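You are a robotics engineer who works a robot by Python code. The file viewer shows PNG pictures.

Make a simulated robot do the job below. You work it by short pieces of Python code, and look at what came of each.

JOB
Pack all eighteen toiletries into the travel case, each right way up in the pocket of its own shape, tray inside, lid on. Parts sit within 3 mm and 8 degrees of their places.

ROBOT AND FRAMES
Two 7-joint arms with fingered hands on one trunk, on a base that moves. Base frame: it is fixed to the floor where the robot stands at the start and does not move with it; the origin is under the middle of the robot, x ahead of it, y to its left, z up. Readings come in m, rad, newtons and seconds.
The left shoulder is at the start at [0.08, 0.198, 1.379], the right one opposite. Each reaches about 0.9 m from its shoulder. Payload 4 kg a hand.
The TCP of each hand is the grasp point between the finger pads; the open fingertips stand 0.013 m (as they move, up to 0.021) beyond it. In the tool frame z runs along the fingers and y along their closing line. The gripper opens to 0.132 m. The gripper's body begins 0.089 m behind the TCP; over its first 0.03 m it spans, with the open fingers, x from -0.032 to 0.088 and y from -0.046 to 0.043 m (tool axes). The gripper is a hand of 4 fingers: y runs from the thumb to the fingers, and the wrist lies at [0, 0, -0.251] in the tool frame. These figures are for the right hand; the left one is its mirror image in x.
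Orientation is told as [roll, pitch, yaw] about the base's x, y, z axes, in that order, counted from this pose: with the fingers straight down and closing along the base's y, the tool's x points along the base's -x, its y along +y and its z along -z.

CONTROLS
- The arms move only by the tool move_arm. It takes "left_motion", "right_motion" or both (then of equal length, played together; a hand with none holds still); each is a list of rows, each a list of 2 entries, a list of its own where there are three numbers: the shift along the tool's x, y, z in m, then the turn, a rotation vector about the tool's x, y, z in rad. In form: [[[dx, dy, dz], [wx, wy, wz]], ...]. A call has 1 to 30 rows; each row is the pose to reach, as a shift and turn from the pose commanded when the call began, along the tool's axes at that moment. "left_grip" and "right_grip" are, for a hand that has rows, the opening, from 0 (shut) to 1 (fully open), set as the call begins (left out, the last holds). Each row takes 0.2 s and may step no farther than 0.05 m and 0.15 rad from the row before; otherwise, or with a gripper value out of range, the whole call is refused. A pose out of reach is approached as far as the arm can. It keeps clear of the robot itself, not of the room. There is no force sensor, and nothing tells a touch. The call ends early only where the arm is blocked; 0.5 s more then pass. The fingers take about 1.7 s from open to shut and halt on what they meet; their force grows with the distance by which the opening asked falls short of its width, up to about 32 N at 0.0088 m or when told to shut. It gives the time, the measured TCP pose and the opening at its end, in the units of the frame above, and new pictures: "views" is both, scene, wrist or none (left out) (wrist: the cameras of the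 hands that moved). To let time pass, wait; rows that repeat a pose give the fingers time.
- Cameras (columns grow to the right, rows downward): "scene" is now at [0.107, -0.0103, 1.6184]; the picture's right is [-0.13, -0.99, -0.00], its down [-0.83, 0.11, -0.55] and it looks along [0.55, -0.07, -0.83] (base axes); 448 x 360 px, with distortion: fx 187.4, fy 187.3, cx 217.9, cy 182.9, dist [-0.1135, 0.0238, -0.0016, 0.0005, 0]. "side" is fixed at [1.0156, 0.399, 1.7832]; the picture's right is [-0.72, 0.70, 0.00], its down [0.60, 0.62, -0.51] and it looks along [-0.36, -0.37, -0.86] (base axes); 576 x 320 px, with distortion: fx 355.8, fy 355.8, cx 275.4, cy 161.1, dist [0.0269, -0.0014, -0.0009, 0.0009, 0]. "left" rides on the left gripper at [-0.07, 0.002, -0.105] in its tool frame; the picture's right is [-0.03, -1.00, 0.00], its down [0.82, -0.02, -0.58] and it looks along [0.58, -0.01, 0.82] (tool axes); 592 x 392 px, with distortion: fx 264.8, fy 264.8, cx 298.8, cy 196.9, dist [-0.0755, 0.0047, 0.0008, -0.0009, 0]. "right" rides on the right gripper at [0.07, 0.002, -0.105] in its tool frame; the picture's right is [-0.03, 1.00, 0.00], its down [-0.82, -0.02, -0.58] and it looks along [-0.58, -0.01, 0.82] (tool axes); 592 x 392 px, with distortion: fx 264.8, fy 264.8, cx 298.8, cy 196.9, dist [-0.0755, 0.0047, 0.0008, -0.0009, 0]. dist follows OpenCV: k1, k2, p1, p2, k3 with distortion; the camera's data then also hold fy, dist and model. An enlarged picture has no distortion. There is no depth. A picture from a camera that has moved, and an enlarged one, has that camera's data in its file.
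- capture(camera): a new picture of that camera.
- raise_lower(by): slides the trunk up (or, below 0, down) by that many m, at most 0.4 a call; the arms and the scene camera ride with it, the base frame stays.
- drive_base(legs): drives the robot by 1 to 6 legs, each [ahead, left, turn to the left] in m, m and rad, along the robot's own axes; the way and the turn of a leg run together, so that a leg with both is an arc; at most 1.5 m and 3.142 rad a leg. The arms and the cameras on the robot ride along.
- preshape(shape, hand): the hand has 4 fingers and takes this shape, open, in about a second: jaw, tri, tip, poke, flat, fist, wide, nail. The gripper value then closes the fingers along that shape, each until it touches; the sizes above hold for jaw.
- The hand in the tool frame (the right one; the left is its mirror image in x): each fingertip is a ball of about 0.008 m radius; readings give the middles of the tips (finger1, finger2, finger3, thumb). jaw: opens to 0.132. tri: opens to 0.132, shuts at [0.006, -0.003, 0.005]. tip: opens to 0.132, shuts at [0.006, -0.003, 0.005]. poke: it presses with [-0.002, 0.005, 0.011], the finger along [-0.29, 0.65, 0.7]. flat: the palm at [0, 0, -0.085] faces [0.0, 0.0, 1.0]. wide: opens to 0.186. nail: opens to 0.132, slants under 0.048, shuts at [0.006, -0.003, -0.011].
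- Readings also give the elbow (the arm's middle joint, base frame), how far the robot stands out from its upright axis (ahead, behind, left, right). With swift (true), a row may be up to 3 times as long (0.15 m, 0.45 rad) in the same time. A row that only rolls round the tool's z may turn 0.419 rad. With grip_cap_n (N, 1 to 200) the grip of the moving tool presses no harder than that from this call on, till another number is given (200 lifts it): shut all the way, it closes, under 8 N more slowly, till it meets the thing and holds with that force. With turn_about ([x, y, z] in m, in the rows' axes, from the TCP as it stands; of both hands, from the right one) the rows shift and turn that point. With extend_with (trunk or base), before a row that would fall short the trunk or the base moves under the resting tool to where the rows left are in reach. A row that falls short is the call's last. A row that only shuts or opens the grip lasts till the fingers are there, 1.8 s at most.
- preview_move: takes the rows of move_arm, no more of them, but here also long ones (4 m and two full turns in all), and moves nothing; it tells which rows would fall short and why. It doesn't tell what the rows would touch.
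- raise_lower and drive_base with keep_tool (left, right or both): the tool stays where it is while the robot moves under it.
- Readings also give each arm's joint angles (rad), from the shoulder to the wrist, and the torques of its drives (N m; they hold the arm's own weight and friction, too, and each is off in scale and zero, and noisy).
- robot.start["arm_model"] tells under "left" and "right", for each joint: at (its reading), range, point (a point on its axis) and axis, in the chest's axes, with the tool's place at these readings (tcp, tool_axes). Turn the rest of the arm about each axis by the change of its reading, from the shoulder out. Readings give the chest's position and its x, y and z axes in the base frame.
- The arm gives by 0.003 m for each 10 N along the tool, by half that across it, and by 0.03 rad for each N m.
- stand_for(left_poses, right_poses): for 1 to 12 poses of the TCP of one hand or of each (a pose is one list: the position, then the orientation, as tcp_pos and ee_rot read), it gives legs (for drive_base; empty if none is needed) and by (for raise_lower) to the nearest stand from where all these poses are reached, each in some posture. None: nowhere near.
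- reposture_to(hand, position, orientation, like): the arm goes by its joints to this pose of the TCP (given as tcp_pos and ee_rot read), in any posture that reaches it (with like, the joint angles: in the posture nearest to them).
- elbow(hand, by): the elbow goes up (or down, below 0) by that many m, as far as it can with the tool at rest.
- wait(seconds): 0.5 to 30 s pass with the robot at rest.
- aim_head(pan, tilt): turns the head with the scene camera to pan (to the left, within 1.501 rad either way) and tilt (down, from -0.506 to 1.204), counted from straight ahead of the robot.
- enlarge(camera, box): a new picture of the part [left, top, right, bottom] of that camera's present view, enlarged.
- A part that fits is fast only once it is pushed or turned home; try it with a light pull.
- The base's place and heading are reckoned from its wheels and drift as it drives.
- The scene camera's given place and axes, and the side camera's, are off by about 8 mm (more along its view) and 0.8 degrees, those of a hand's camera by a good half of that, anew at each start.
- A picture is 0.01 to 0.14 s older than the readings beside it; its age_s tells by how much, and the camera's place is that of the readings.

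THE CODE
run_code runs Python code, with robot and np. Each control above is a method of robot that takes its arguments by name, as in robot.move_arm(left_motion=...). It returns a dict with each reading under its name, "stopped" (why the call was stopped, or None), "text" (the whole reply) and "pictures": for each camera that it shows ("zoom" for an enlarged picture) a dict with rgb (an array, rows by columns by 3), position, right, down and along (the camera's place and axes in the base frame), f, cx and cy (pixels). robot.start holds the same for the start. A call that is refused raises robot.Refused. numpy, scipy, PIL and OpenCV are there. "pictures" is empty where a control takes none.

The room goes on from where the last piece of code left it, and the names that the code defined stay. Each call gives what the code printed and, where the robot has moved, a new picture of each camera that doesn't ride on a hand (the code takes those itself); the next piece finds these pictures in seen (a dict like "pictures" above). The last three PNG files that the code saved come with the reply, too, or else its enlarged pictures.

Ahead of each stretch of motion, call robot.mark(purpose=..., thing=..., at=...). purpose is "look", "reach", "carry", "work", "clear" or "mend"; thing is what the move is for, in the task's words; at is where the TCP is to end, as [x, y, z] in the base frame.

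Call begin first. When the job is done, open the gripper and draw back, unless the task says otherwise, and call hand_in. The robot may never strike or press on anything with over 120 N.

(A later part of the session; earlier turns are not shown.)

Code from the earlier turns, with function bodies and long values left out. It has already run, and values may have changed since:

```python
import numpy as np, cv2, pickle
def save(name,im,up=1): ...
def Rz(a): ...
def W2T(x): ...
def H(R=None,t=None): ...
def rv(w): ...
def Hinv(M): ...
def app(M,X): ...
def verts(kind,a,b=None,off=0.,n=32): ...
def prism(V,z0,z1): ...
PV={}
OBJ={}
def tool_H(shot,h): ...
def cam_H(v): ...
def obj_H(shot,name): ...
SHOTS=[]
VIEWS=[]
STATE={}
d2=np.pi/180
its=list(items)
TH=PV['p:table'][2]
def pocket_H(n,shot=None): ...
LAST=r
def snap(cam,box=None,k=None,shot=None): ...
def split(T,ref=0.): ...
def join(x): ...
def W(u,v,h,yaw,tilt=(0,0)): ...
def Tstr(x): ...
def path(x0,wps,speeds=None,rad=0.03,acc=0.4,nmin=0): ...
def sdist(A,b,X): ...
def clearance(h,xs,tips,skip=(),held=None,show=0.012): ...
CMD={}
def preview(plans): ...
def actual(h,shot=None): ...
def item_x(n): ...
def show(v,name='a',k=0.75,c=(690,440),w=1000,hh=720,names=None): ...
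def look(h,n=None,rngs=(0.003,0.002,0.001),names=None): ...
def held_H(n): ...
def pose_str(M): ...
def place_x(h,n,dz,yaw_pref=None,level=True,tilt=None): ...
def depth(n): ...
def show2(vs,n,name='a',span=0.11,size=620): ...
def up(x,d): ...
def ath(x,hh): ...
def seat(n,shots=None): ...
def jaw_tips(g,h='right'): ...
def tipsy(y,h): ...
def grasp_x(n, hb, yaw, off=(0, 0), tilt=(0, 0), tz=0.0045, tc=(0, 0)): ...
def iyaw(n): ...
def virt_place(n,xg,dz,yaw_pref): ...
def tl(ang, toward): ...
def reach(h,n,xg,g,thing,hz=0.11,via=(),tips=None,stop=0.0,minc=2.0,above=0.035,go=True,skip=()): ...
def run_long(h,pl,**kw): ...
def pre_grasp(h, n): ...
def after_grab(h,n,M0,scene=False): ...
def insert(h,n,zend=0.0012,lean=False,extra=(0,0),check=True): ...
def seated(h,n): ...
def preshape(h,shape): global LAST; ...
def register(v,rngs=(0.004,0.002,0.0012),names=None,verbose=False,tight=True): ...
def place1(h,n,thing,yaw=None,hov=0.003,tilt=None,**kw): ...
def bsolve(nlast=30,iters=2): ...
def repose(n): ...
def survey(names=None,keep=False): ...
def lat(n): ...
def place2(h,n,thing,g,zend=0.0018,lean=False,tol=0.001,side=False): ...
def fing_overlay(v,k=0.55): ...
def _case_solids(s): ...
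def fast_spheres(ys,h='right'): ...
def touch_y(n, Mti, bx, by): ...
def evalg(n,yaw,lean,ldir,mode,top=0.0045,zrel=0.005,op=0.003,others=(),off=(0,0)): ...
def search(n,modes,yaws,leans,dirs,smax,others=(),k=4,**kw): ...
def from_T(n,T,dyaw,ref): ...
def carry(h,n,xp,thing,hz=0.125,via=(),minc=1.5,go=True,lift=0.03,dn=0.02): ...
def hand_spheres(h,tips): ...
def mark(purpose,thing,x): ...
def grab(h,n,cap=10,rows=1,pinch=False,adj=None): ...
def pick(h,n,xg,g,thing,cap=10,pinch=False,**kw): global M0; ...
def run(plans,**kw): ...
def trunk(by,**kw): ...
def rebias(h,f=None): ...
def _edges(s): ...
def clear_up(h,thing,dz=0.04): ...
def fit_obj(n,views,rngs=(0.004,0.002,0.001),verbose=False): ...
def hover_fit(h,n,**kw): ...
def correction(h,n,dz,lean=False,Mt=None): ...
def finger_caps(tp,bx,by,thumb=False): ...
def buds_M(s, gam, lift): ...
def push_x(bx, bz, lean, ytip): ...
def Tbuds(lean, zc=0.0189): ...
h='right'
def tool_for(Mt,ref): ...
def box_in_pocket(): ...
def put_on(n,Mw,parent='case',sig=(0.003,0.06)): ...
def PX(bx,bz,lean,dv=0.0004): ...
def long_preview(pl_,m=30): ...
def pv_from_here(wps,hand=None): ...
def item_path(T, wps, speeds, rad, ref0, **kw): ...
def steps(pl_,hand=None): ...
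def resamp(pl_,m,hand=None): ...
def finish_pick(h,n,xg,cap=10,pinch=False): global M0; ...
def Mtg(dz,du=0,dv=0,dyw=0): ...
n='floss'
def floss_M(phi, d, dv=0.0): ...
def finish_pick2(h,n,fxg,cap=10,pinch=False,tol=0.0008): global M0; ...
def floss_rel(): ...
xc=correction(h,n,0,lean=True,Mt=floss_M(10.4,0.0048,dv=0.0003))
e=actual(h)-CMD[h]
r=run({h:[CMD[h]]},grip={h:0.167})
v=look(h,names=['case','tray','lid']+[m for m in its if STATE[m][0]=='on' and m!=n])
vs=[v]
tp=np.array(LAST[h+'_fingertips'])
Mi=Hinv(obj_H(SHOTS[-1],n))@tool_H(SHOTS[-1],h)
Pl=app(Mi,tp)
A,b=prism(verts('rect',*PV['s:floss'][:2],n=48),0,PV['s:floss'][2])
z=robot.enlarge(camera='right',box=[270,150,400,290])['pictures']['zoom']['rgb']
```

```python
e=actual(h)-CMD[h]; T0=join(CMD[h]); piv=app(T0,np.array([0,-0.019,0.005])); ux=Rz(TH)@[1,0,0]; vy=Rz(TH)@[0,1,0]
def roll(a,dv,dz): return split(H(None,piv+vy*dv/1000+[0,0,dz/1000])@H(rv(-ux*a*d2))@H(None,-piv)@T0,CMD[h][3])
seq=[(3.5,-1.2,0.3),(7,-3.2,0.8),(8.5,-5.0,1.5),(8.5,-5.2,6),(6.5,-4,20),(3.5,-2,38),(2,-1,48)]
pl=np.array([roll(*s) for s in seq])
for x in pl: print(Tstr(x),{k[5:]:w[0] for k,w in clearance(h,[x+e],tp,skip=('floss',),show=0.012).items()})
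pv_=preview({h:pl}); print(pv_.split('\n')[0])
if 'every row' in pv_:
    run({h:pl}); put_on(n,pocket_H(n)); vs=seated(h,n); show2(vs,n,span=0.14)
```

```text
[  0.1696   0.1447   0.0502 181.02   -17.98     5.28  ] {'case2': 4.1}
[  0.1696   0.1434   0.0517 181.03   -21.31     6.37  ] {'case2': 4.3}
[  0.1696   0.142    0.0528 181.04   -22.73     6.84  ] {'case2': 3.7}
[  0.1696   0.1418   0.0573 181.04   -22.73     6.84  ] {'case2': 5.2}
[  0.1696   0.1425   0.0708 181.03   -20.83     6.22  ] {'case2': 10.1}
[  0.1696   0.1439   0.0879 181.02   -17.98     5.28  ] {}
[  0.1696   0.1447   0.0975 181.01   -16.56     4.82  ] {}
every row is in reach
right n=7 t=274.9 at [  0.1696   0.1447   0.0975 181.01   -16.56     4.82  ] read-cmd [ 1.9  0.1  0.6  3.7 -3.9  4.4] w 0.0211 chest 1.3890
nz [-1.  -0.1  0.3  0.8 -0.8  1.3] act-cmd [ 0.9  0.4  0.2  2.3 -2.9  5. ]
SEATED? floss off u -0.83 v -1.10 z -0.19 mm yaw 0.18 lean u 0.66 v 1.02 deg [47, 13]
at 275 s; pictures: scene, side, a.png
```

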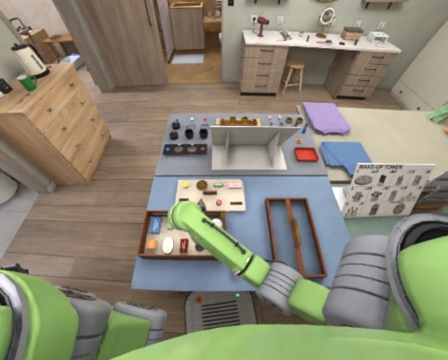

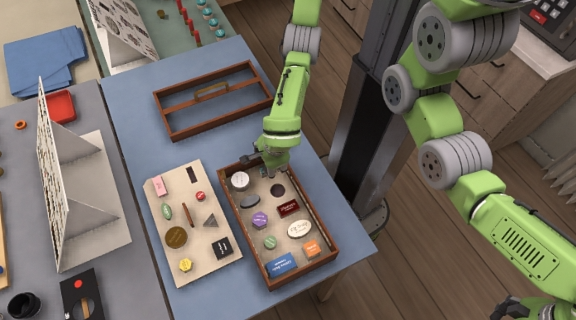

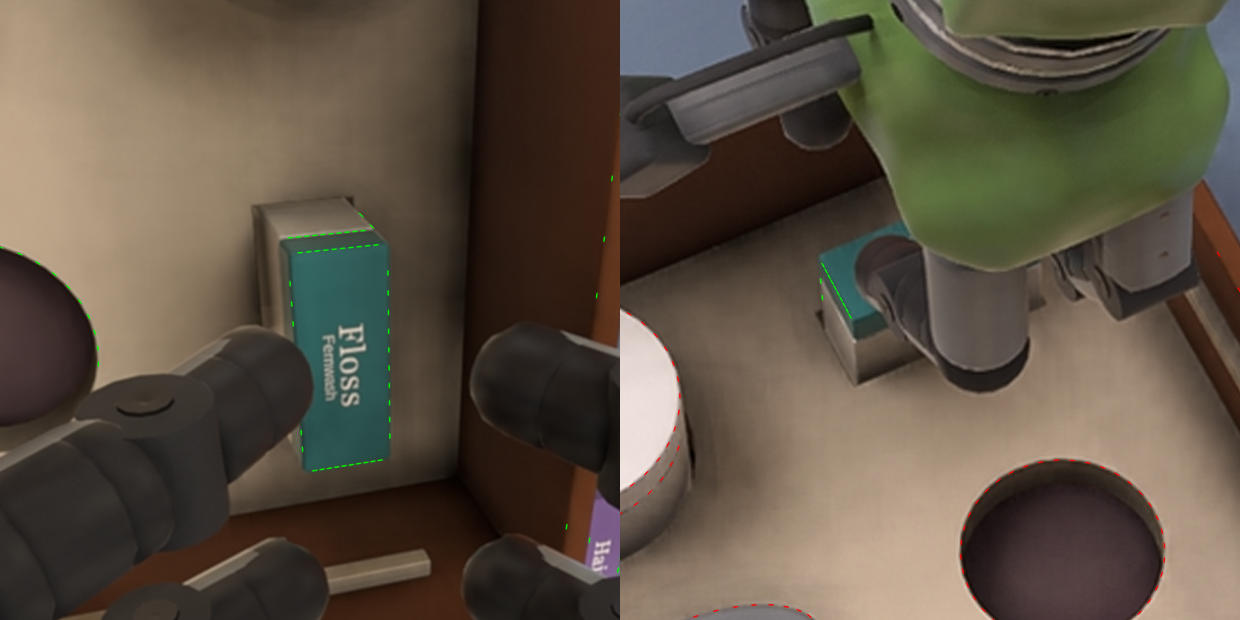

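```python
n='wax'; print(PV['s:wax'],PV['k:wax'],W2T(item_x(n)[0]),W2T(pocket_H(n)[:3,3]))
oth=['floss','plasters','pumice','night','salts']
for yaw in range(90,241,10):
    e=evalg(n,yaw,0,0,'4',top=0.005,zrel=0.004,op=0.003,others=oth)
    xg=grasp_x(n,PV['s:wax'][2]-0.005,yaw)
    print(yaw,e['c'],e['ys'],{k:float(w) for k,w in e['all'].items()},'| pick',{k[5:]:w[0] for k,w in clearance(h,[up(xg,z) for z in np.linspace(0,0.06,13)],tipsy(0.031,h),show=0.012).items()})
print(Tstr(xg))
```

```text
[0.04315629 0.043      0.02674338 0.00029327] [-0.04361637 -0.06682853  0.04449307  0.0445    ] [0.09983166 0.00571089 0.        ] [0.17039336 0.20638111 0.00831906]
90 -9.3 [23. 23. 23. 23.] {0: -9.3, 4: -6.6, 7: 6.7} | pick {'wax': 6.3}
100 -9.8 [23. 23. 23. 23.] {0: -9.8, 4: -9.1, 7: 6.7} | pick {'wax': 6.1}
110 -10.2 [23. 23. 23. 23.] {0: -10.2, 4: -10.2, 7: 6.7} | pick {'wax': 6.4}
120 -10.2 [23. 23. 23. 23.] {0: -10.2, 4: -10.0, 7: 6.7} | pick {'pins': 10.1, 'wax': 6.3}
130 -9.5 [23. 23. 23. 23.] {0: -9.5, 4: -8.4, 7: 6.7} | pick {'pins': 4.6, 'wax': 6.5}
140 -5.8 [23. 23. 23. 23.] {0: -5.8, 4: -5.6, 7: 6.7, 'floss': 7.1, 'plasters': 7.2} | pick {'pins': 1.4, 'wax': 6.3}
150 -1.8 [23. 23. 23. 23.] {0: -0.7, 4: -1.8, 7: 6.7, 'floss': 5.7, 'plasters': 6.5} | pick {'pins': 0.7, 'wax': 6.4}
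160 3.3 [23. 23. 23. 23.] {0: 5.6, 4: 3.3, 7: 6.7, 'floss': 5.5, 'plasters': 6.8} | pick {'pins': 0.8, 'wax': 6.1}
170 6.6 [23. 23. 23. 23.] {7: 6.7, 'floss': 6.6, 'plasters': 7.8} | pick {'pins': 1.7, 'wax': 6.3}
180 6.7 [23. 23. 23. 23.] {7: 6.7} | pick {'pins': 3.6, 'wax': 6.3}
190 6.6 [23. 23. 23. 23.] {7: 6.7, 'floss': 6.6} | pick {'pins': 4.3, 'wax': 6.1}
200 3.3 [23. 23. 23. 23.] {0: 5.6, 4: 3.3, 7: 6.7, 'floss': 5.5} | pick {'pins': 2.6, 'wax': 6.4}
210 -1.8 [23. 23. 23. 23.] {0: -0.7, 4: -1.8, 7: 6.7, 'floss': 5.7} | pick {'pins': 2.3, 'wax': 6.3}
220 -5.8 [23. 23. 23. 23.] {0: -5.8, 4: -5.6, 7: 6.7, 'floss': 7.1} | pick {'pins': 3.0, 'wax': 6.5}
230 -9.5 [23. 23. 23. 23.] {0: -9.5, 4: -8.4, 7: 6.7} | pick {'pins': 4.8, 'wax': 6.3}
240 -10.2 [23. 23. 23. 23.] {0: -10.2, 4: -10.0, 7: 6.7} | pick {'pins': 7.7, 'wax': 6.4}
[  0.0998   0.0057   0.0262 240.       0.       0.    ]
at 275 s; pictures: none, as the robot has not moved
```

```python
hb=PV['s:wax'][2]-0.0055
xg=grasp_x(n,hb,112); gw=(0.0305-0.008)/0.066
rebias(h,0.35); x0=CMD[h].copy()
wps=[W(0.175,0.125,0.118,170,x0[4:]*0.8),W(0.165,0.05,0.108,135,x0[4:]*0.3),up(xg,0.045),xg]
pl=path(x0,wps,[0.03,0.04,0.035,0.014],[0.015,0.04,0.018]); print(len(pl),clearance(h,pl,tipsy(0.0305,h),show=0.016))
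pv_=preview({h:pl}); print(pv_.split('\n')[0])
for x in pl[::2]: print(Tstr(x))
```

```text
rebias [ 0.1  0.4  0.5 -0.8  2.3 -0.3] rms 0.5
14 {'hand:table': (12.7, 13), 'hand:pins': (14.6, 12), 'hand:wax': (6.0, 12), 'hand:case2': (14.9, 6)}
every row is in reach
[  0.1702   0.1425   0.1006 179.59   -16.17     4.82  ]
[  0.1738   0.1214   0.1156 168.44   -12.97     3.87  ]
[  0.1703   0.0898   0.1133 153.55    -9.38     2.8   ]
[  0.161    0.0582   0.1064 138.65    -5.89     1.75  ]
[  0.133    0.0283   0.0897 123.71    -2.54     0.76  ]
[  0.101    0.0065   0.0623 112.4     -0.09     0.03  ]
[  0.0998   0.0057   0.0339 112.       0.       0.    ]
at 275 s; pictures: scene, side
```

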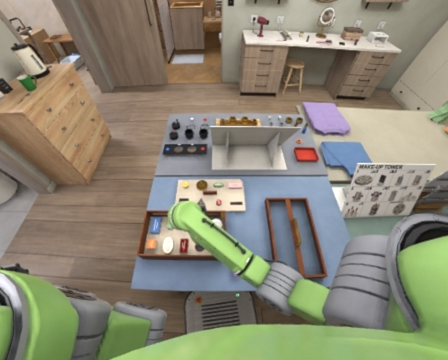

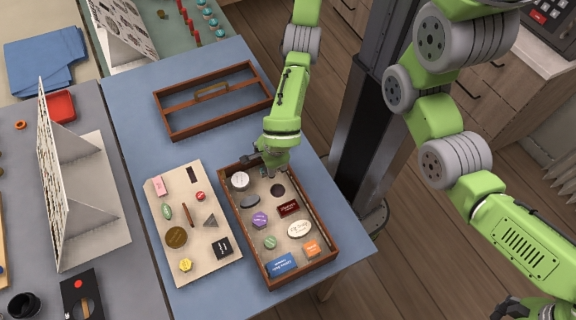

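```python
mark('reach','hair wax',xg); run({h:pl},grip={h:gw})
vs,ok=finish_pick2(h,n,lambda:grasp_x(n,hb,112),tol=0.001); print(ok); show2(vs,n)
if ok: print(pose_str(held_H(n)))
```

```text
right n=14 t=278.0 at [  0.0998   0.0057   0.0257 112.       0.       0.    ] read-cmd [-0.9  0.4 -1.   0.2  0.   0. ] w 0.0436 chest 1.3935
nz [ 0.4 -0.8 -1.  -2.9  0.4  1.4] act-cmd [-0.1  0.  -0.  -1.1 -0.6  2.9] item in tool [ 0.  -0.2 25.7]
item edges fit 62 of 62
grasp error [-0.1  0.1 -0.1 -0.9 -0.4  2.1]
right n=1 t=279.3 at [  0.0998   0.0057   0.0257 112.       0.       0.    ] read-cmd [-1.1  0.2 -1.   0.2  0.   0. ] w 0.0235 chest 1.3934
[[18.5, 19.0, 5.6], [-18.2, 19.7, 5.0], [-18.5, -20.1, 4.3], [19.3, -19.8, 5.1]]
nz [ 0.5 -0.7 -0.9 -2.5 -0.4  1.4] act-cmd [-0.4 -0.2 -0.1 -1.1  0.2  2.6]
moved by [-0.26  0.31  0.3 ] mm, rot [ 0.25  0.58 -0.08] deg [ 0.3  0.2  0.2  6.8 10.7  0. ] n [42, 18]
pad press [2.5 2.7 2.8 1.9] ball heights [19.7 20.1 21.  20.5]
True
[-0.55 -0.28 25.32] mm, rot [ 145.62 -105.75    0.8 ] deg
at 279 s; pictures: scene, side, a.png
```

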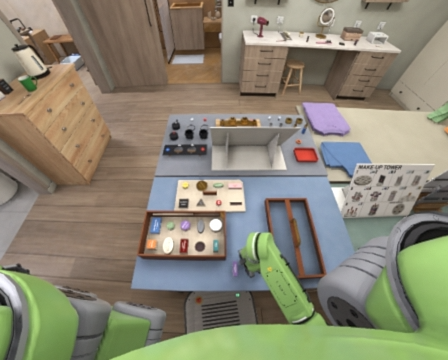

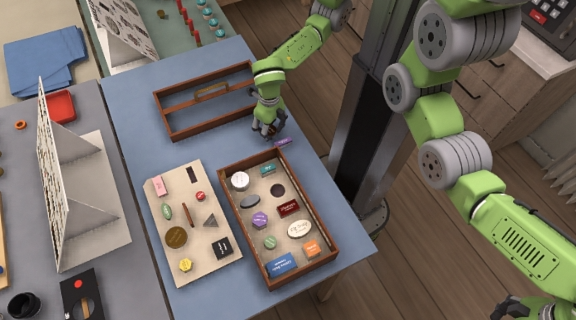

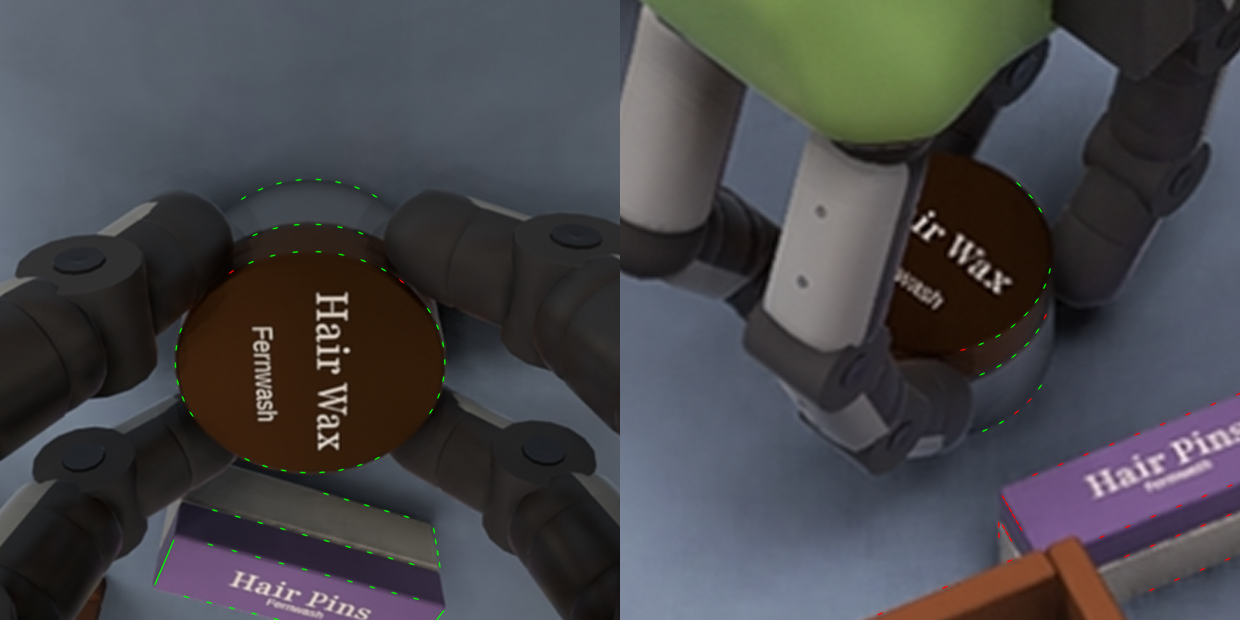

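```python
rebias(h)
xp=place_x(h,n,0.015,TH+180*d2); print(Tstr(xp)); x0=CMD[h].copy()
wps=[ath(x0,0.07),W(0.15,0.035,0.122,128),ath(xp,0.122),up(xp,0.01),xp]; wps[2][3]-=4*d2
pl=path(x0,wps,[0.028,0.04,0.04,0.02,0.006],[0.02,0.03,0.022,0.003]); print(len(pl),clearance(h,pl,np.array(LAST[h+'_fingertips']),held=n,show=0.016))
pv_=preview({h:pl}); print(pv_.split('\n')[0])
if 'every row' in pv_:
    mark('carry','hair wax',up(xp,-0.012)); run({h:pl}); vs=hover_fit(h,n); print(lat(n)); show2(vs,n,span=0.14)
```

```text
rebias [-0.1 -0.   0.   0.2  0.7 -0.3] rms 0.43
[  0.1708   0.206    0.0486 180.       0.18    -0.48  ]
15 {'hand:pins': (15.8, 0), 'hand:case7': (15.7, 14), 'held:table': (9.5, 0), 'held:case7': (4.3, 14)}
every row is in reach
right n=15 t=282.6 at [  0.1708   0.206    0.0486 180.       0.18    -0.48  ] read-cmd [ 1.2 -0.4 -0.5 -4.6 -3.6 -5.3] w 0.0235 chest 1.3972
solve n=501 params=12 med 0.157 mm p90 0.355 step 0.00016
off u 0.92 v 0.47 z 15.12 mm yaw 0.00 lean u -0.04 v -0.03 deg | sd [ 0.25  0.24  0.31  6.86 10.82  0.  ] n [44, 8] act-cmd [ 0.8  0.3 -0.2 -2.6 -2.  -4.7]
   in-hand change [-0.08 -0.14  0.31] mm, rot [ 0.25  0.03 -0.  ] deg
0.0010347050884223544
at 283 s; pictures: scene, side, a.png
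```

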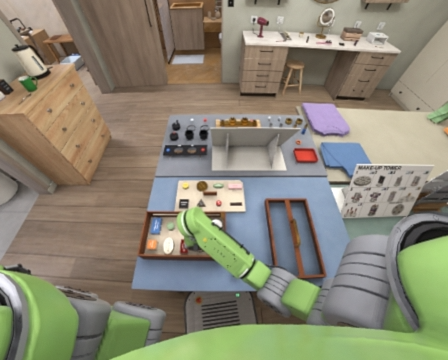

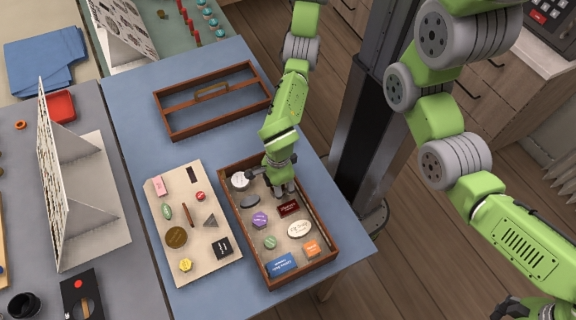

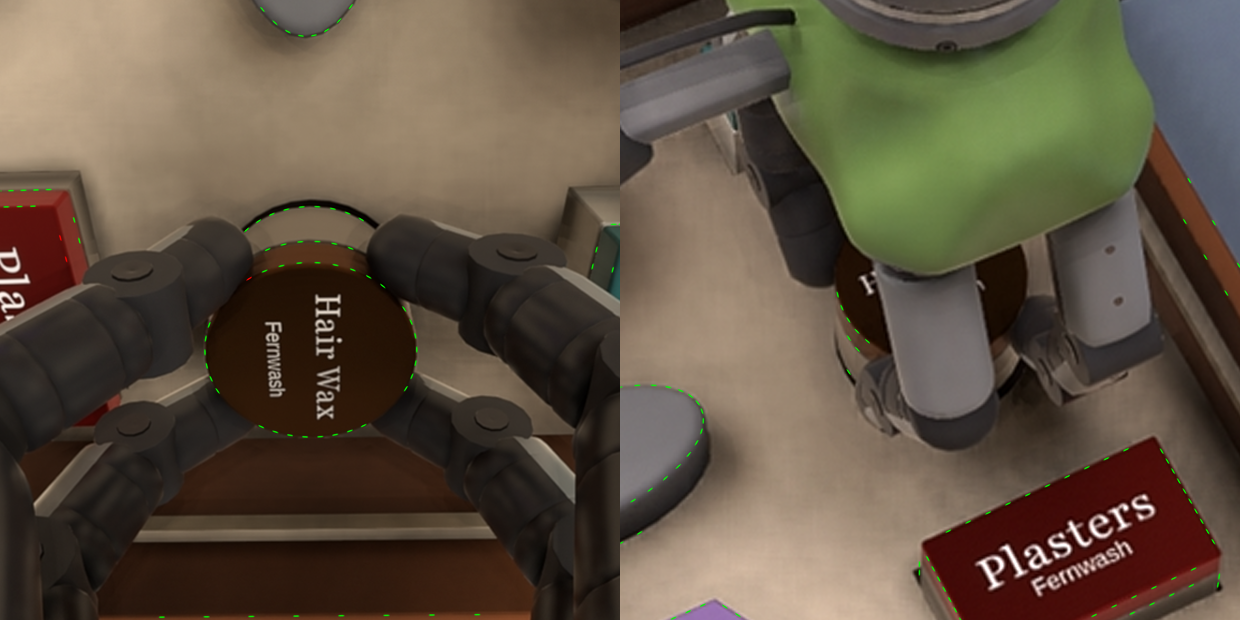

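```python
vs,ok=place2(h,n,'hair wax',(0.0265-0.008)/0.066,zend=0.003,tol=0.0011); print(ok); show2(vs,n,span=0.14)
```

```text
insert {'hand:case7': (3.6, 3)}
right n=4 t=283.7 at [  0.1703   0.2058   0.0365 180.       0.18    -0.48  ] read-cmd [-0.8 -1.1 -1.2 -3.5 -0.4 -5.3] w 0.0233 chest 1.3972
solve n=196 params=12 med 0.171 mm p90 0.351 step 0.00024
off u -0.23 v -0.36 z 3.14 mm yaw 0.00 lean u -0.28 v -0.06 deg | sd [ 0.35  0.5   0.49 10.48 13.11  0.  ] n [36] act-cmd [-0.2 -0.2 -0.3 -3.1 -1.1 -5. ]
   in-hand change [ 0.22 -0.14  0.21] mm, rot [-0.24 -0.04 -0.  ] deg
slip [ 0.22 -0.14  0.21] mm, rot [-0.24 -0.04 -0.  ] deg
right n=1 t=284.9 at [  0.1703   0.2058   0.0365 180.       0.18    -0.48  ] read-cmd [-0.8 -1.3 -0.9 -3.5 -0.4 -5.3] w 0.0370 chest 1.3972
[[18.2, 27.2, 6.1], [-18.7, 26.2, 5.0], [-17.7, -27.2, 5.5], [19.8, -27.0, 4.9]]
nz [ 0.3 -1.  -1.  -0.7  0.4 -0.4] act-cmd [-0.2 -0.4  0.1 -3.2 -1.2 -5.5]
SEATED? wax off u -0.12 v -0.10 z -0.09 mm yaw 0.00 lean u 0.08 v -0.12 deg [51, 14]
True
at 285 s; pictures: scene, side, a.png
```

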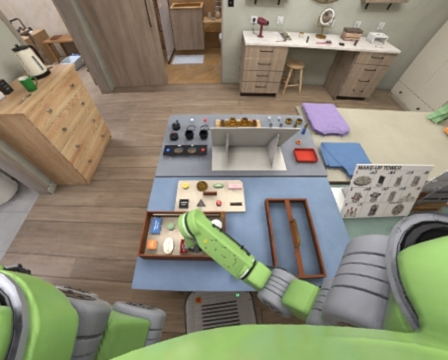

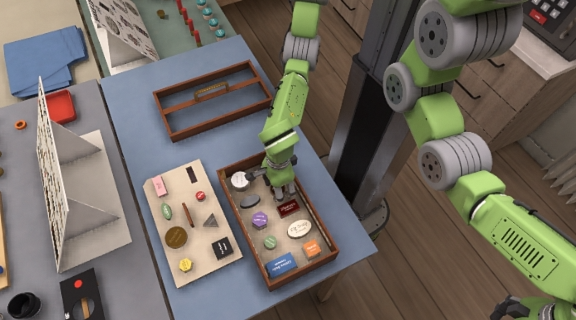

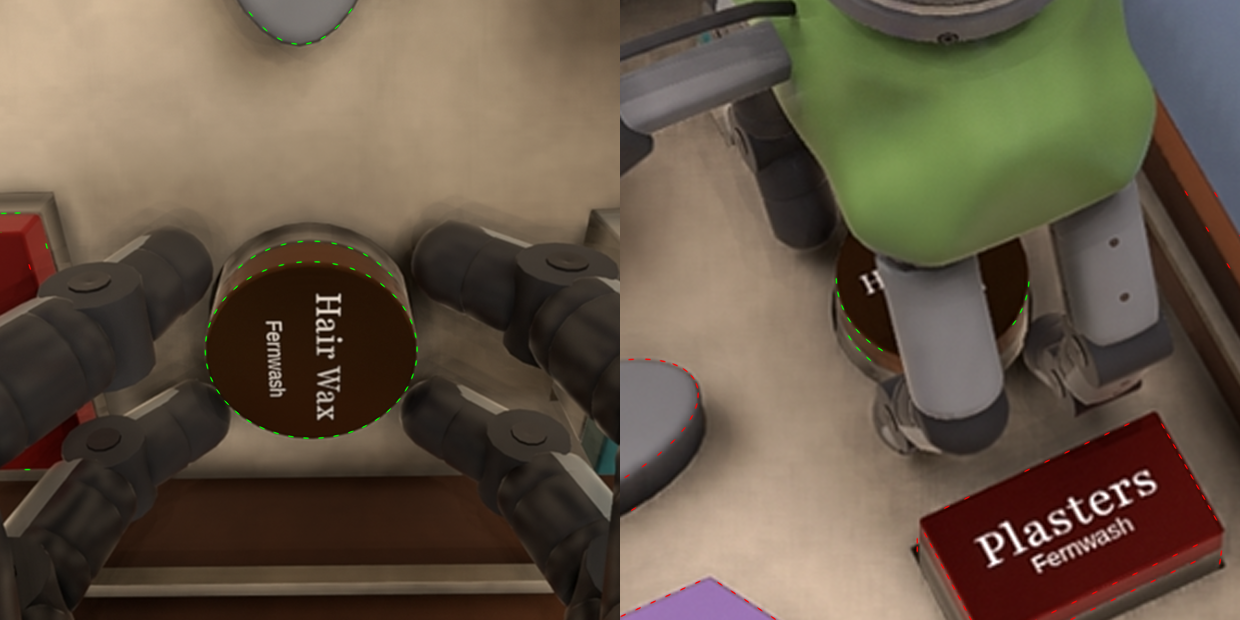

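```python
clear_up(h,'hair wax',0.04)
n='pins'; print(PV['s:pins'],W2T(item_x(n)[0]),iyaw(n),W2T(pocket_H(n)[:3,3]))
hbp=PV['s:pins'][2]-0.0058
def xg_pins(): 
    x=grasp_x(n,hbp,180+((iyaw(n)+90)%180-90)); x[:3]+=Rz(TH)@[-0.003,0,0]; return x
xg=xg_pins(); gp=(0.0225-0.008)/0.066; print(Tstr(xg))
rebias(h,0.35); x0=CMD[h].copy()
wps=[ath(x0,0.113),W(0.115,0.085,0.108,180),up(xg,0.05),xg]
pl=path(x0,wps,[0.03,0.04,0.03,0.014],[0.018,0.025,0.012]); print(len(pl),clearance(h,pl,tipsy(0.0225,h),show=0.02))
pv_=preview({h:pl}); print(pv_.split('\n')[0])
for x in pl[::2]: print(Tstr(x))
xp=virt_place(n,xg,0.002,TH+90*d2); print(Tstr(xp),clearance(h,[xp],tipsy(0.02,h),skip=('pins',),show=0.02))
```

```text
right n=3 t=285.9 at [  0.1703   0.2058   0.0765 180.       0.18    -0.48  ] read-cmd [ 1.1  0.  -0.5 -2.5 -1.3 -8.2] w 0.0369 chest 1.3972
[0.05786094 0.01676924 0.02333815 0.00020797] [0.08062095 0.06163539 0.        ] -0.5207940250858774 [0.37955417 0.04257532 0.00398769]
[  0.0776   0.0616   0.022  179.48     0.       0.    ]
rebias [ 0.3 -0.1 -0.1 -0.9 -2.9 -1.5] rms 0.46
11 {'hand:table': (9.0, 10), 'hand:pins': (6.1, 9), 'hand:case0': (1.0, 5), 'hand:case2': (1.0, 5), 'hand:case4': (13.5, 10), 'hand:case7': (15.3, 10)}
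every row is in reach
[  0.1706   0.2059   0.0851 179.92     0.13    -0.64  ]
[  0.1524   0.1663   0.1114 179.94     0.09    -0.43  ]
[  0.1192   0.0961   0.1073 179.97     0.01    -0.06  ]
[  0.0812   0.0639   0.0742 179.53     0.       0.    ]
[  0.0776   0.0616   0.044  179.48     0.       0.    ]
[  0.0776   0.0616   0.022  179.48     0.       0.    ]
[ 0.3795  0.0456  0.028  90.35    0.      0.    ] {'hand:table': (15.0, 0), 'hand:tray1': (3.5, 0)}
at 286 s; pictures: scene, side
```

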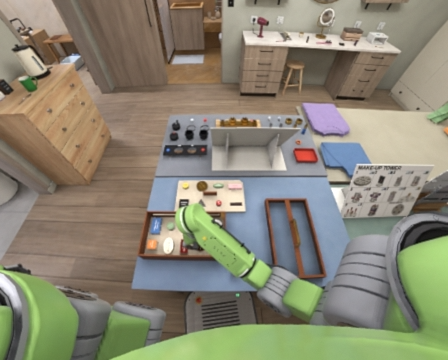

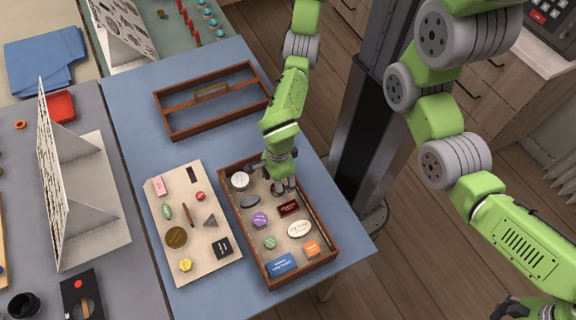

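```python
wps=[ath(x0,0.113),ath(xg,0.11),xg]
pl=path(x0,wps,[0.03,0.04,0.02],[0.018,0.015]); c=clearance(h,pl,tipsy(0.0225,h),show=0.02); print(len(pl),c)
pv_=preview({h:pl}); print(pv_.split('\n')[0])
if 'every row' in pv_ and min(w[0] for w in c.values())>5:
    mark('reach','hair pins',xg); run({h:pl},grip={h:gp})
    vs,ok=finish_pick2(h,n,xg_pins,tol=0.001); print(ok); show2(vs,n)
    if ok: print(pose_str(held_H(n)))
```

```text
11 {'hand:table': (9.0, 10), 'hand:pins': (6.1, 9), 'hand:case0': (10.5, 9), 'hand:case2': (11.0, 10), 'hand:case4': (13.5, 10), 'hand:case7': (15.3, 10)}
every row is in reach
right n=11 t=288.4 at [  0.0776   0.0616   0.022  179.48     0.       0.    ] read-cmd [-0.6  0.7 -0.2  6.5 -2.2 -0.3] w 0.0274 chest 1.3969
nz [ 0.3  1.1 -0.7  0.1 -1.1  3.6] act-cmd [-0.6 -0.4  0.4  2.9 -1.7  0.6] item in tool [ 3.5 -0.7 22.5]
item edges fit 67 of 68
grasp error [-0.6 -0.4  0.4  3.7 -2.   0.8]
right n=1 t=289.8 at [  0.0776   0.0616   0.022  179.48     0.       0.    ] read-cmd [-0.3  0.5 -0.2  6.5 -0.9 -2.8] w 0.0106 chest 1.3969
[[18.0, 15.2, 5.0], [-18.4, 14.2, 5.5], [-18.4, -13.7, 5.3], [19.0, -13.3, 5.4]]
nz [ 0.5  1.3 -0.8  1.1 -1.7  1.8] act-cmd [-0.2 -0.9  0.6  4.7  0.6 -1.6]
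moved by [ 0.04 -1.55  0.55] mm, rot [ 0.13  0.68 -0.74] deg [ 0.2  0.2  0.3 10.9  4.7  6.2] n [62, 16]
pad press [2.1 2.5 2.4 2.1] ball heights [17.3 16.3 16.5 16.9]
True
[ 2.94  0.67 22.09] mm, rot [-179.92   -1.59   -1.18] deg
at 290 s; pictures: scene, side, a.png
```

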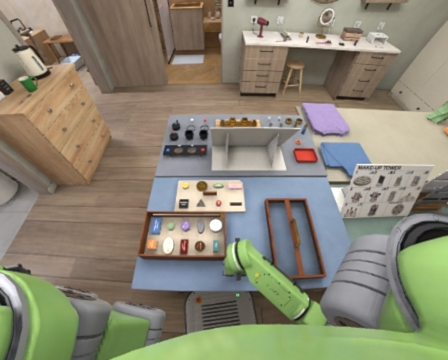

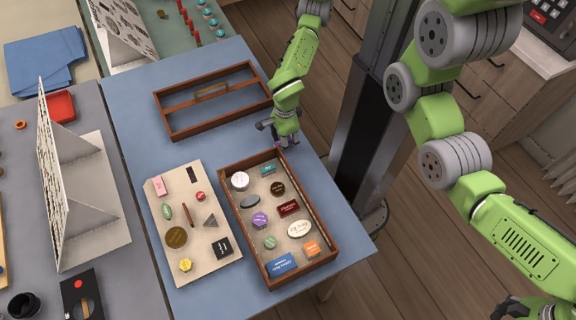

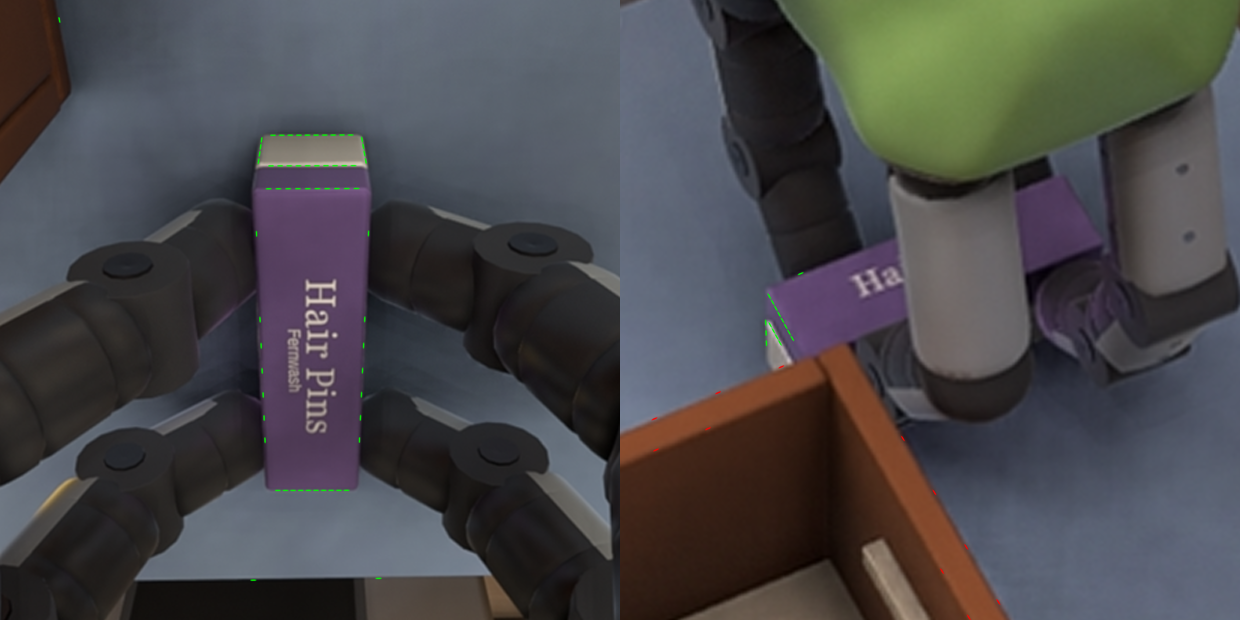

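```python
rebias(h)
xp=place_x(h,n,depth(n)+0.004,TH+90*d2); print(Tstr(xp)); x0=CMD[h].copy()
wps=[up(x0,0.015),W(0.085,0.015,0.055,178),W(0.25,0.012,0.065,125),ath(xp,0.062),up(xp,0.008),xp]
pl=path(x0,wps,[0.018,0.03,0.04,0.04,0.016,0.006],[0.01,0.02,0.06,0.015,0.003]); c=clearance(h,pl,np.array(LAST[h+'_fingertips']),held=n,show=0.02); print(len(pl),c)
pv_=preview({h:pl}); print(pv_.split('\n')[0])
if 'every row' in pv_ and min(w[0] for k,w in c.items() if 'tray' not in k)>6:
    mark('carry','hair pins',up(xp,-0.011)); run({h:pl}); vs=hover_fit(h,n); print(lat(n)); show2(vs,n,span=0.14)
```

```text
rebias [-0.  -0.3  0.2 -0.2 -0.1  1.3] rms 0.44
[ 0.3802  0.0458  0.0385 91.36   -0.7     0.29  ]
17 {'hand:table': (16.8, 0), 'hand:case0': (8.7, 0), 'hand:case2': (8.7, 0), 'hand:case4': (18.5, 0), 'hand:tray1': (13.3, 16), 'held:table': (8.1, 0), 'held:tray1': (5.3, 16)}
every row is in reach
right n=17 t=293.6 at [ 0.3802  0.0458  0.0385 91.36   -0.7     0.29  ] read-cmd [ 1.   0.6 -0.8  4.4 -3.2 -0.4] w 0.0107 chest 1.3974
solve n=447 params=12 med 0.115 mm p90 0.325 step 0.00006
off u 0.60 v 0.36 z 11.73 mm yaw 0.45 lean u 0.09 v 0.32 deg | sd [ 0.13  0.24  0.16 11.55  4.54  5.69] n [62, 38] act-cmd [ 0.7  0.4 -0.8  3.2 -1.4 -0.5]
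   in-hand change [0.16 0.03 0.07] mm, rot [-0.14 -0.25  0.27] deg
0.0009282236262286697
at 294 s; pictures: scene, side, a.png
```

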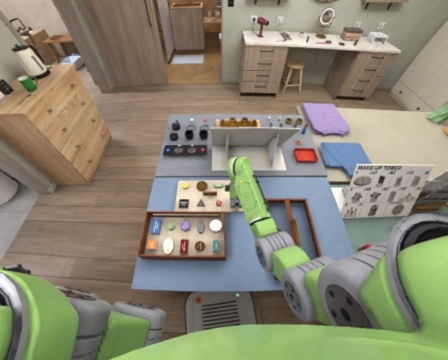

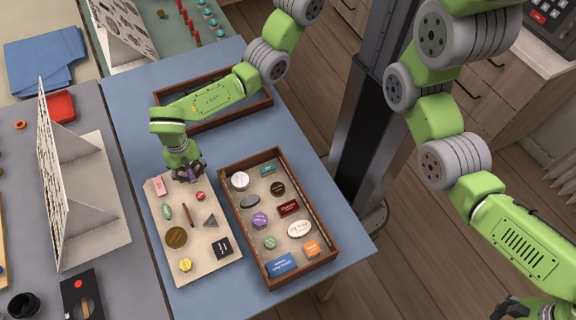

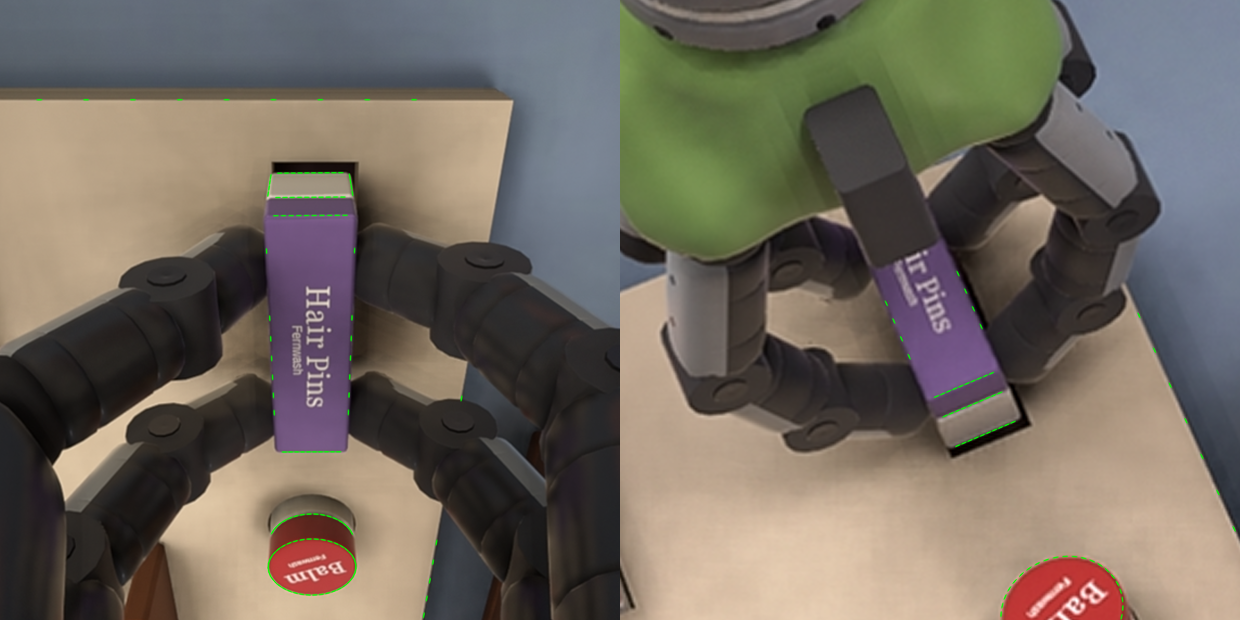

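```python
vs,ok=place2(h,n,'hair pins',(0.0205-0.008)/0.066,zend=0.0033,tol=0.0011); print(ok); show2(vs,n,span=0.14)
```

```text
insert {}
right n=4 t=294.8 at [ 0.3799  0.0458  0.0301 90.91   -0.7     0.29  ] read-cmd [ 0.1  0.3 -0.   5.3 -0.6  1. ] w 0.0107 chest 1.3974
solve n=182 params=12 med 0.131 mm p90 0.341 step 0.00019
off u -0.12 v -0.04 z 3.75 mm yaw -0.02 lean u 0.11 v 0.45 deg | sd [ 0.45  0.29  0.54 13.08  8.59  6.29] n [52] act-cmd [ 0.2  0.4 -0.8  3.5  0.2  0.9]
   in-hand change [0.3  0.07 0.44] mm, rot [ 0.07 -0.19 -0.04] deg
slip [0.3  0.07 0.44] mm, rot [ 0.07 -0.19 -0.04] deg
right n=1 t=296.3 at [ 0.3799  0.0458  0.0301 90.91   -0.7     0.29  ] read-cmd [-0.1  0.4 -0.1  5.3 -0.6  1. ] w 0.0241 chest 1.3974
[[18.3, 20.1, 4.9], [-18.0, 20.0, 6.2], [-18.1, -21.0, 6.0], [19.5, -19.8, 4.8]]
nz [-0.1 -0.2  1.  -0.7 -2.1  1.3] act-cmd [ 0.2  0.4 -1.1  4.   1.6  1.1]
SEATED? pins off u -0.22 v 0.38 z -0.43 mm yaw 0.35 lean u 0.02 v -0.56 deg [54, 30]
True
at 296 s; pictures: scene, side, a.png
```

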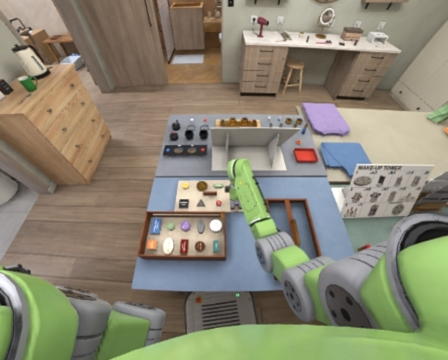

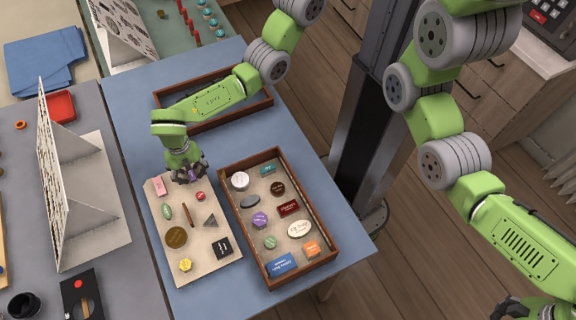

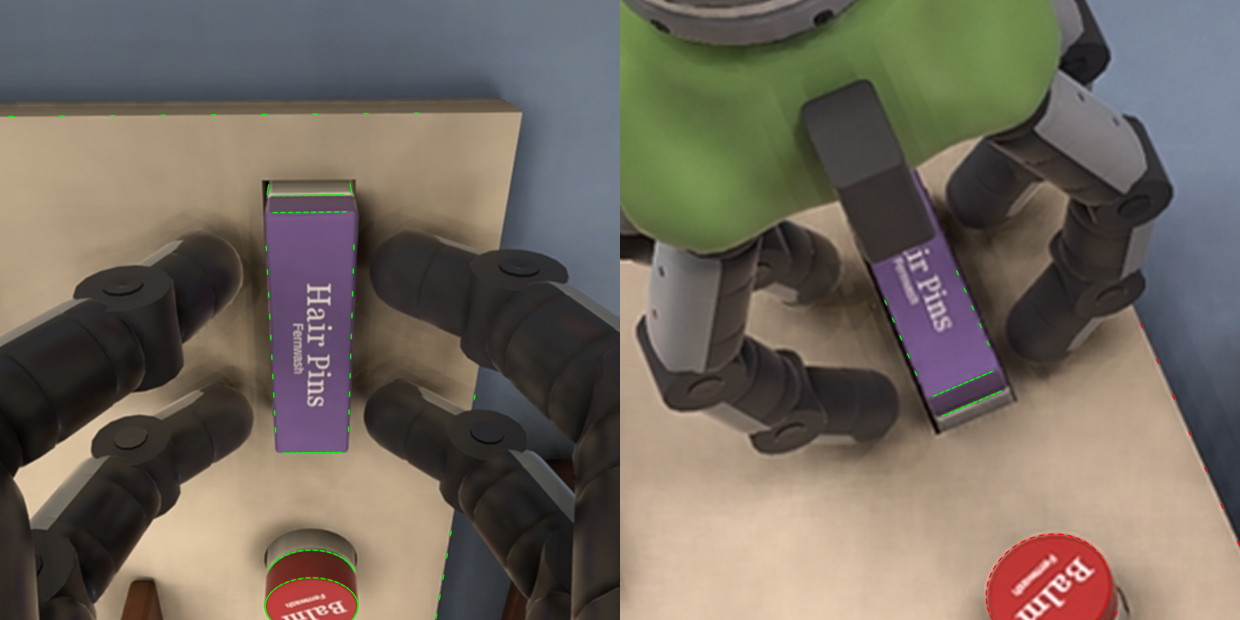

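```python
vs=survey()
a=snap('side',[210,140,345,295],6); b=snap('scene',[130,200,235,265],6)
save('case_side',a['p']['rgb']); save('case_scene',b['p']['rgb'])
```

```text
case moved [0.01 0.01] -0.01
tray moved [-0.06 -0.13] -0.02
lenses off u 0.52 v 0.23 z 0.03 mm yaw 1.11 lean u -0.20 v 0.64 deg [49, 48]
eyecream off u -0.08 v 0.66 z 0.26 mm yaw 0.00 lean u -0.27 v -0.28 deg [50, 53]
balm off u -0.25 v -0.50 z -0.01 mm yaw 0.00 lean u 0.19 v -0.65 deg [54, 53]
salts off u -0.29 v 0.20 z 0.44 mm yaw -0.40 lean u -0.39 v -0.39 deg [51, 44]
pills off u 0.36 v -0.26 z 0.12 mm yaw -0.47 lean u -0.14 v -1.13 deg [50, 50]
pins off u -0.18 v -0.05 z 0.27 mm yaw 0.11 lean u -0.36 v 0.73 deg [30, 0]
wax off u 0.04 v -0.07 z -0.14 mm yaw 0.00 lean u -0.52 v -0.97 deg [54, 47]
soap off u -0.34 v 0.22 z -0.25 mm yaw 1.16 lean u 0.31 v -0.79 deg [40, 40]
floss off u -0.98 v -0.52 z 0.30 mm yaw 0.00 lean u 0.55 v -0.23 deg [54, 50]
buff off u 0.50 v 0.01 z -0.73 mm yaw 0.01 lean u 0.75 v -0.30 deg [51, 0]
plasters off u -0.64 v -0.31 z -0.43 mm yaw 0.09 lean u -0.10 v -0.88 deg [54, 52]
powder off u -0.45 v -0.15 z -0.50 mm yaw 0.00 lean u 0.74 v -1.69 deg [53, 55]
night off u 0.42 v -0.01 z -0.45 mm yaw 0.00 lean u -0.08 v -0.23 deg [53, 51]
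pumice off u -0.07 v -0.18 z -0.62 mm yaw 0.35 lean u -0.55 v 0.50 deg [40, 40]
shadow off u -0.34 v -0.96 z -0.43 mm yaw -0.16 lean u 1.42 v -0.01 deg [51, 52]
mints off u 0.20 v 0.95 z -0.14 mm yaw 0.48 lean u -0.49 v -1.19 deg [50, 51]
buds off u 0.61 v 0.02 z 0.36 mm yaw 0.03 lean u 0.62 v -0.34 deg [52, 64]
neroli off u -0.23 v -0.14 z 0.14 mm yaw -0.04 lean u -0.56 v -0.84 deg [56, 60]
at 296 s; pictures: case_side.png, case_scene.png
```

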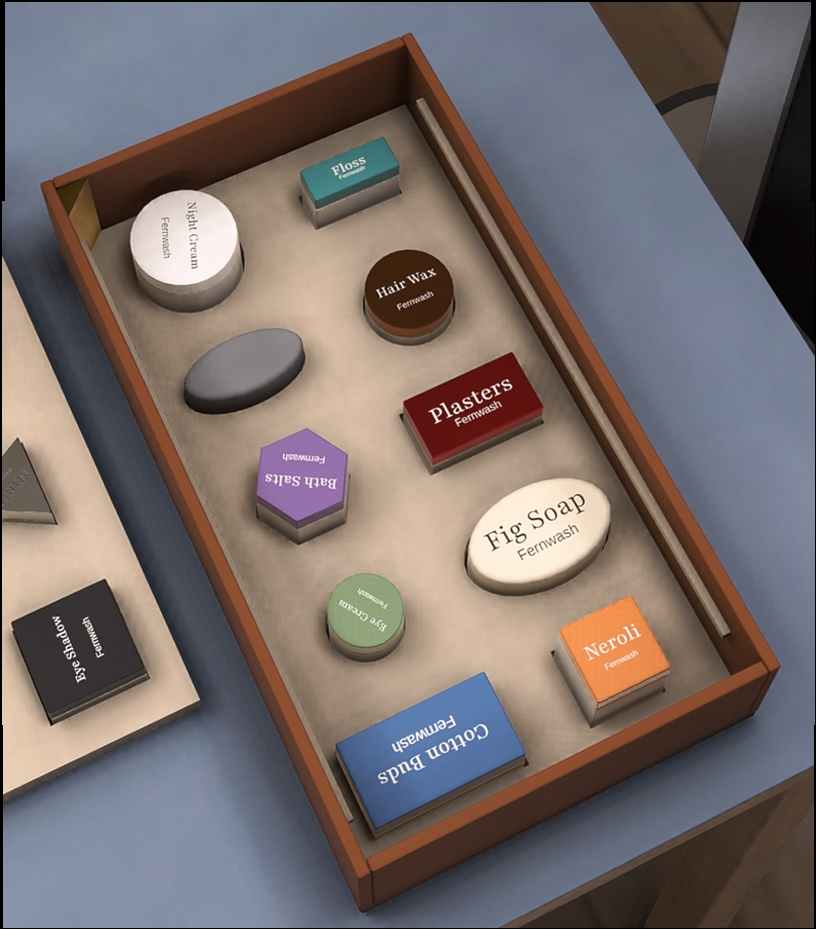

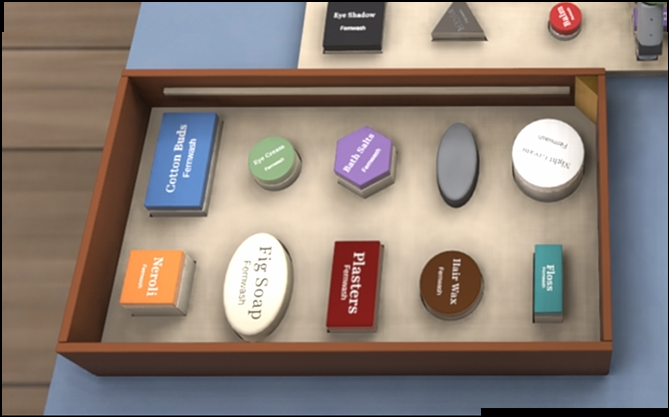

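```python
ims=[]; info=[]
for i,w in enumerate(VIEWS):
    if w['cam'] in('left','right'):
        try: M=obj_H(w['shot'],'pumice')
        except Exception as e: continue
        Mc=cam_H(w); X=app(M,[0,0,PV['s:pumice'][2]]); q=app(Hinv(Mc),X); p=w['p']
        if q[2]>0.03 and q[2]<0.2:
            uv=q[:2]/q[2]*p['f']+[p['cx'],p['cy']]
            if 100<uv[0]<p['rgb'].shape[1]-100 and 100<uv[1]<p['rgb'].shape[0]-100: info.append((i,w['cam'],round(q[2],3),uv.round(),w['shot']['state']['pumice'][0] if 'state' in w['shot'] else None))
for a in info: print(a)
print(PV['s:pumice'],PV['s:soap'],PV['s:buff'],OBJ['buff'].kind)
```

```text
(97, 'right', np.float64(0.13), array([667., 503.]), 'table')
(98, 'right', np.float64(0.132), array([669., 505.]), 'hand')
(100, 'right', np.float64(0.132), array([669., 505.]), 'hand')
(102, 'right', np.float64(0.132), array([669., 505.]), 'hand')
(104, 'right', np.float64(0.132), array([669., 505.]), 'hand')
(106, 'right', np.float64(0.132), array([669., 504.]), 'hand')
(107, 'right', np.float64(0.138), array([665., 488.]), 'on')
[ 0.05870906  0.02840387  0.02678598 -0.00014761] [ 0.06796068  0.04224576  0.02616435 -0.00046192] [ 0.06568756  0.02566218  0.02122373 -0.00000609] rect
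at 296 s; pictures: none, as the robot has not moved
```

```python
def stretch(im,lo=1,hi=99):
    g=im.astype(float); a,b=np.percentile(g,[lo,hi]); return np.clip((g-a)/(b-a)*255,0,255).astype(np.uint8)
a=VIEWS[97]['p']['rgb'][300:700,480:860]; b=VIEWS[107]['p']['rgb'][290:690,480:860]
save('a',np.hstack([stretch(a),stretch(b)]),1.6)
w=snap('side',[135,150,255,292],6); save('b',w['p']['rgb'])
```

```text
at 296 s; pictures: a.png, b.png
```

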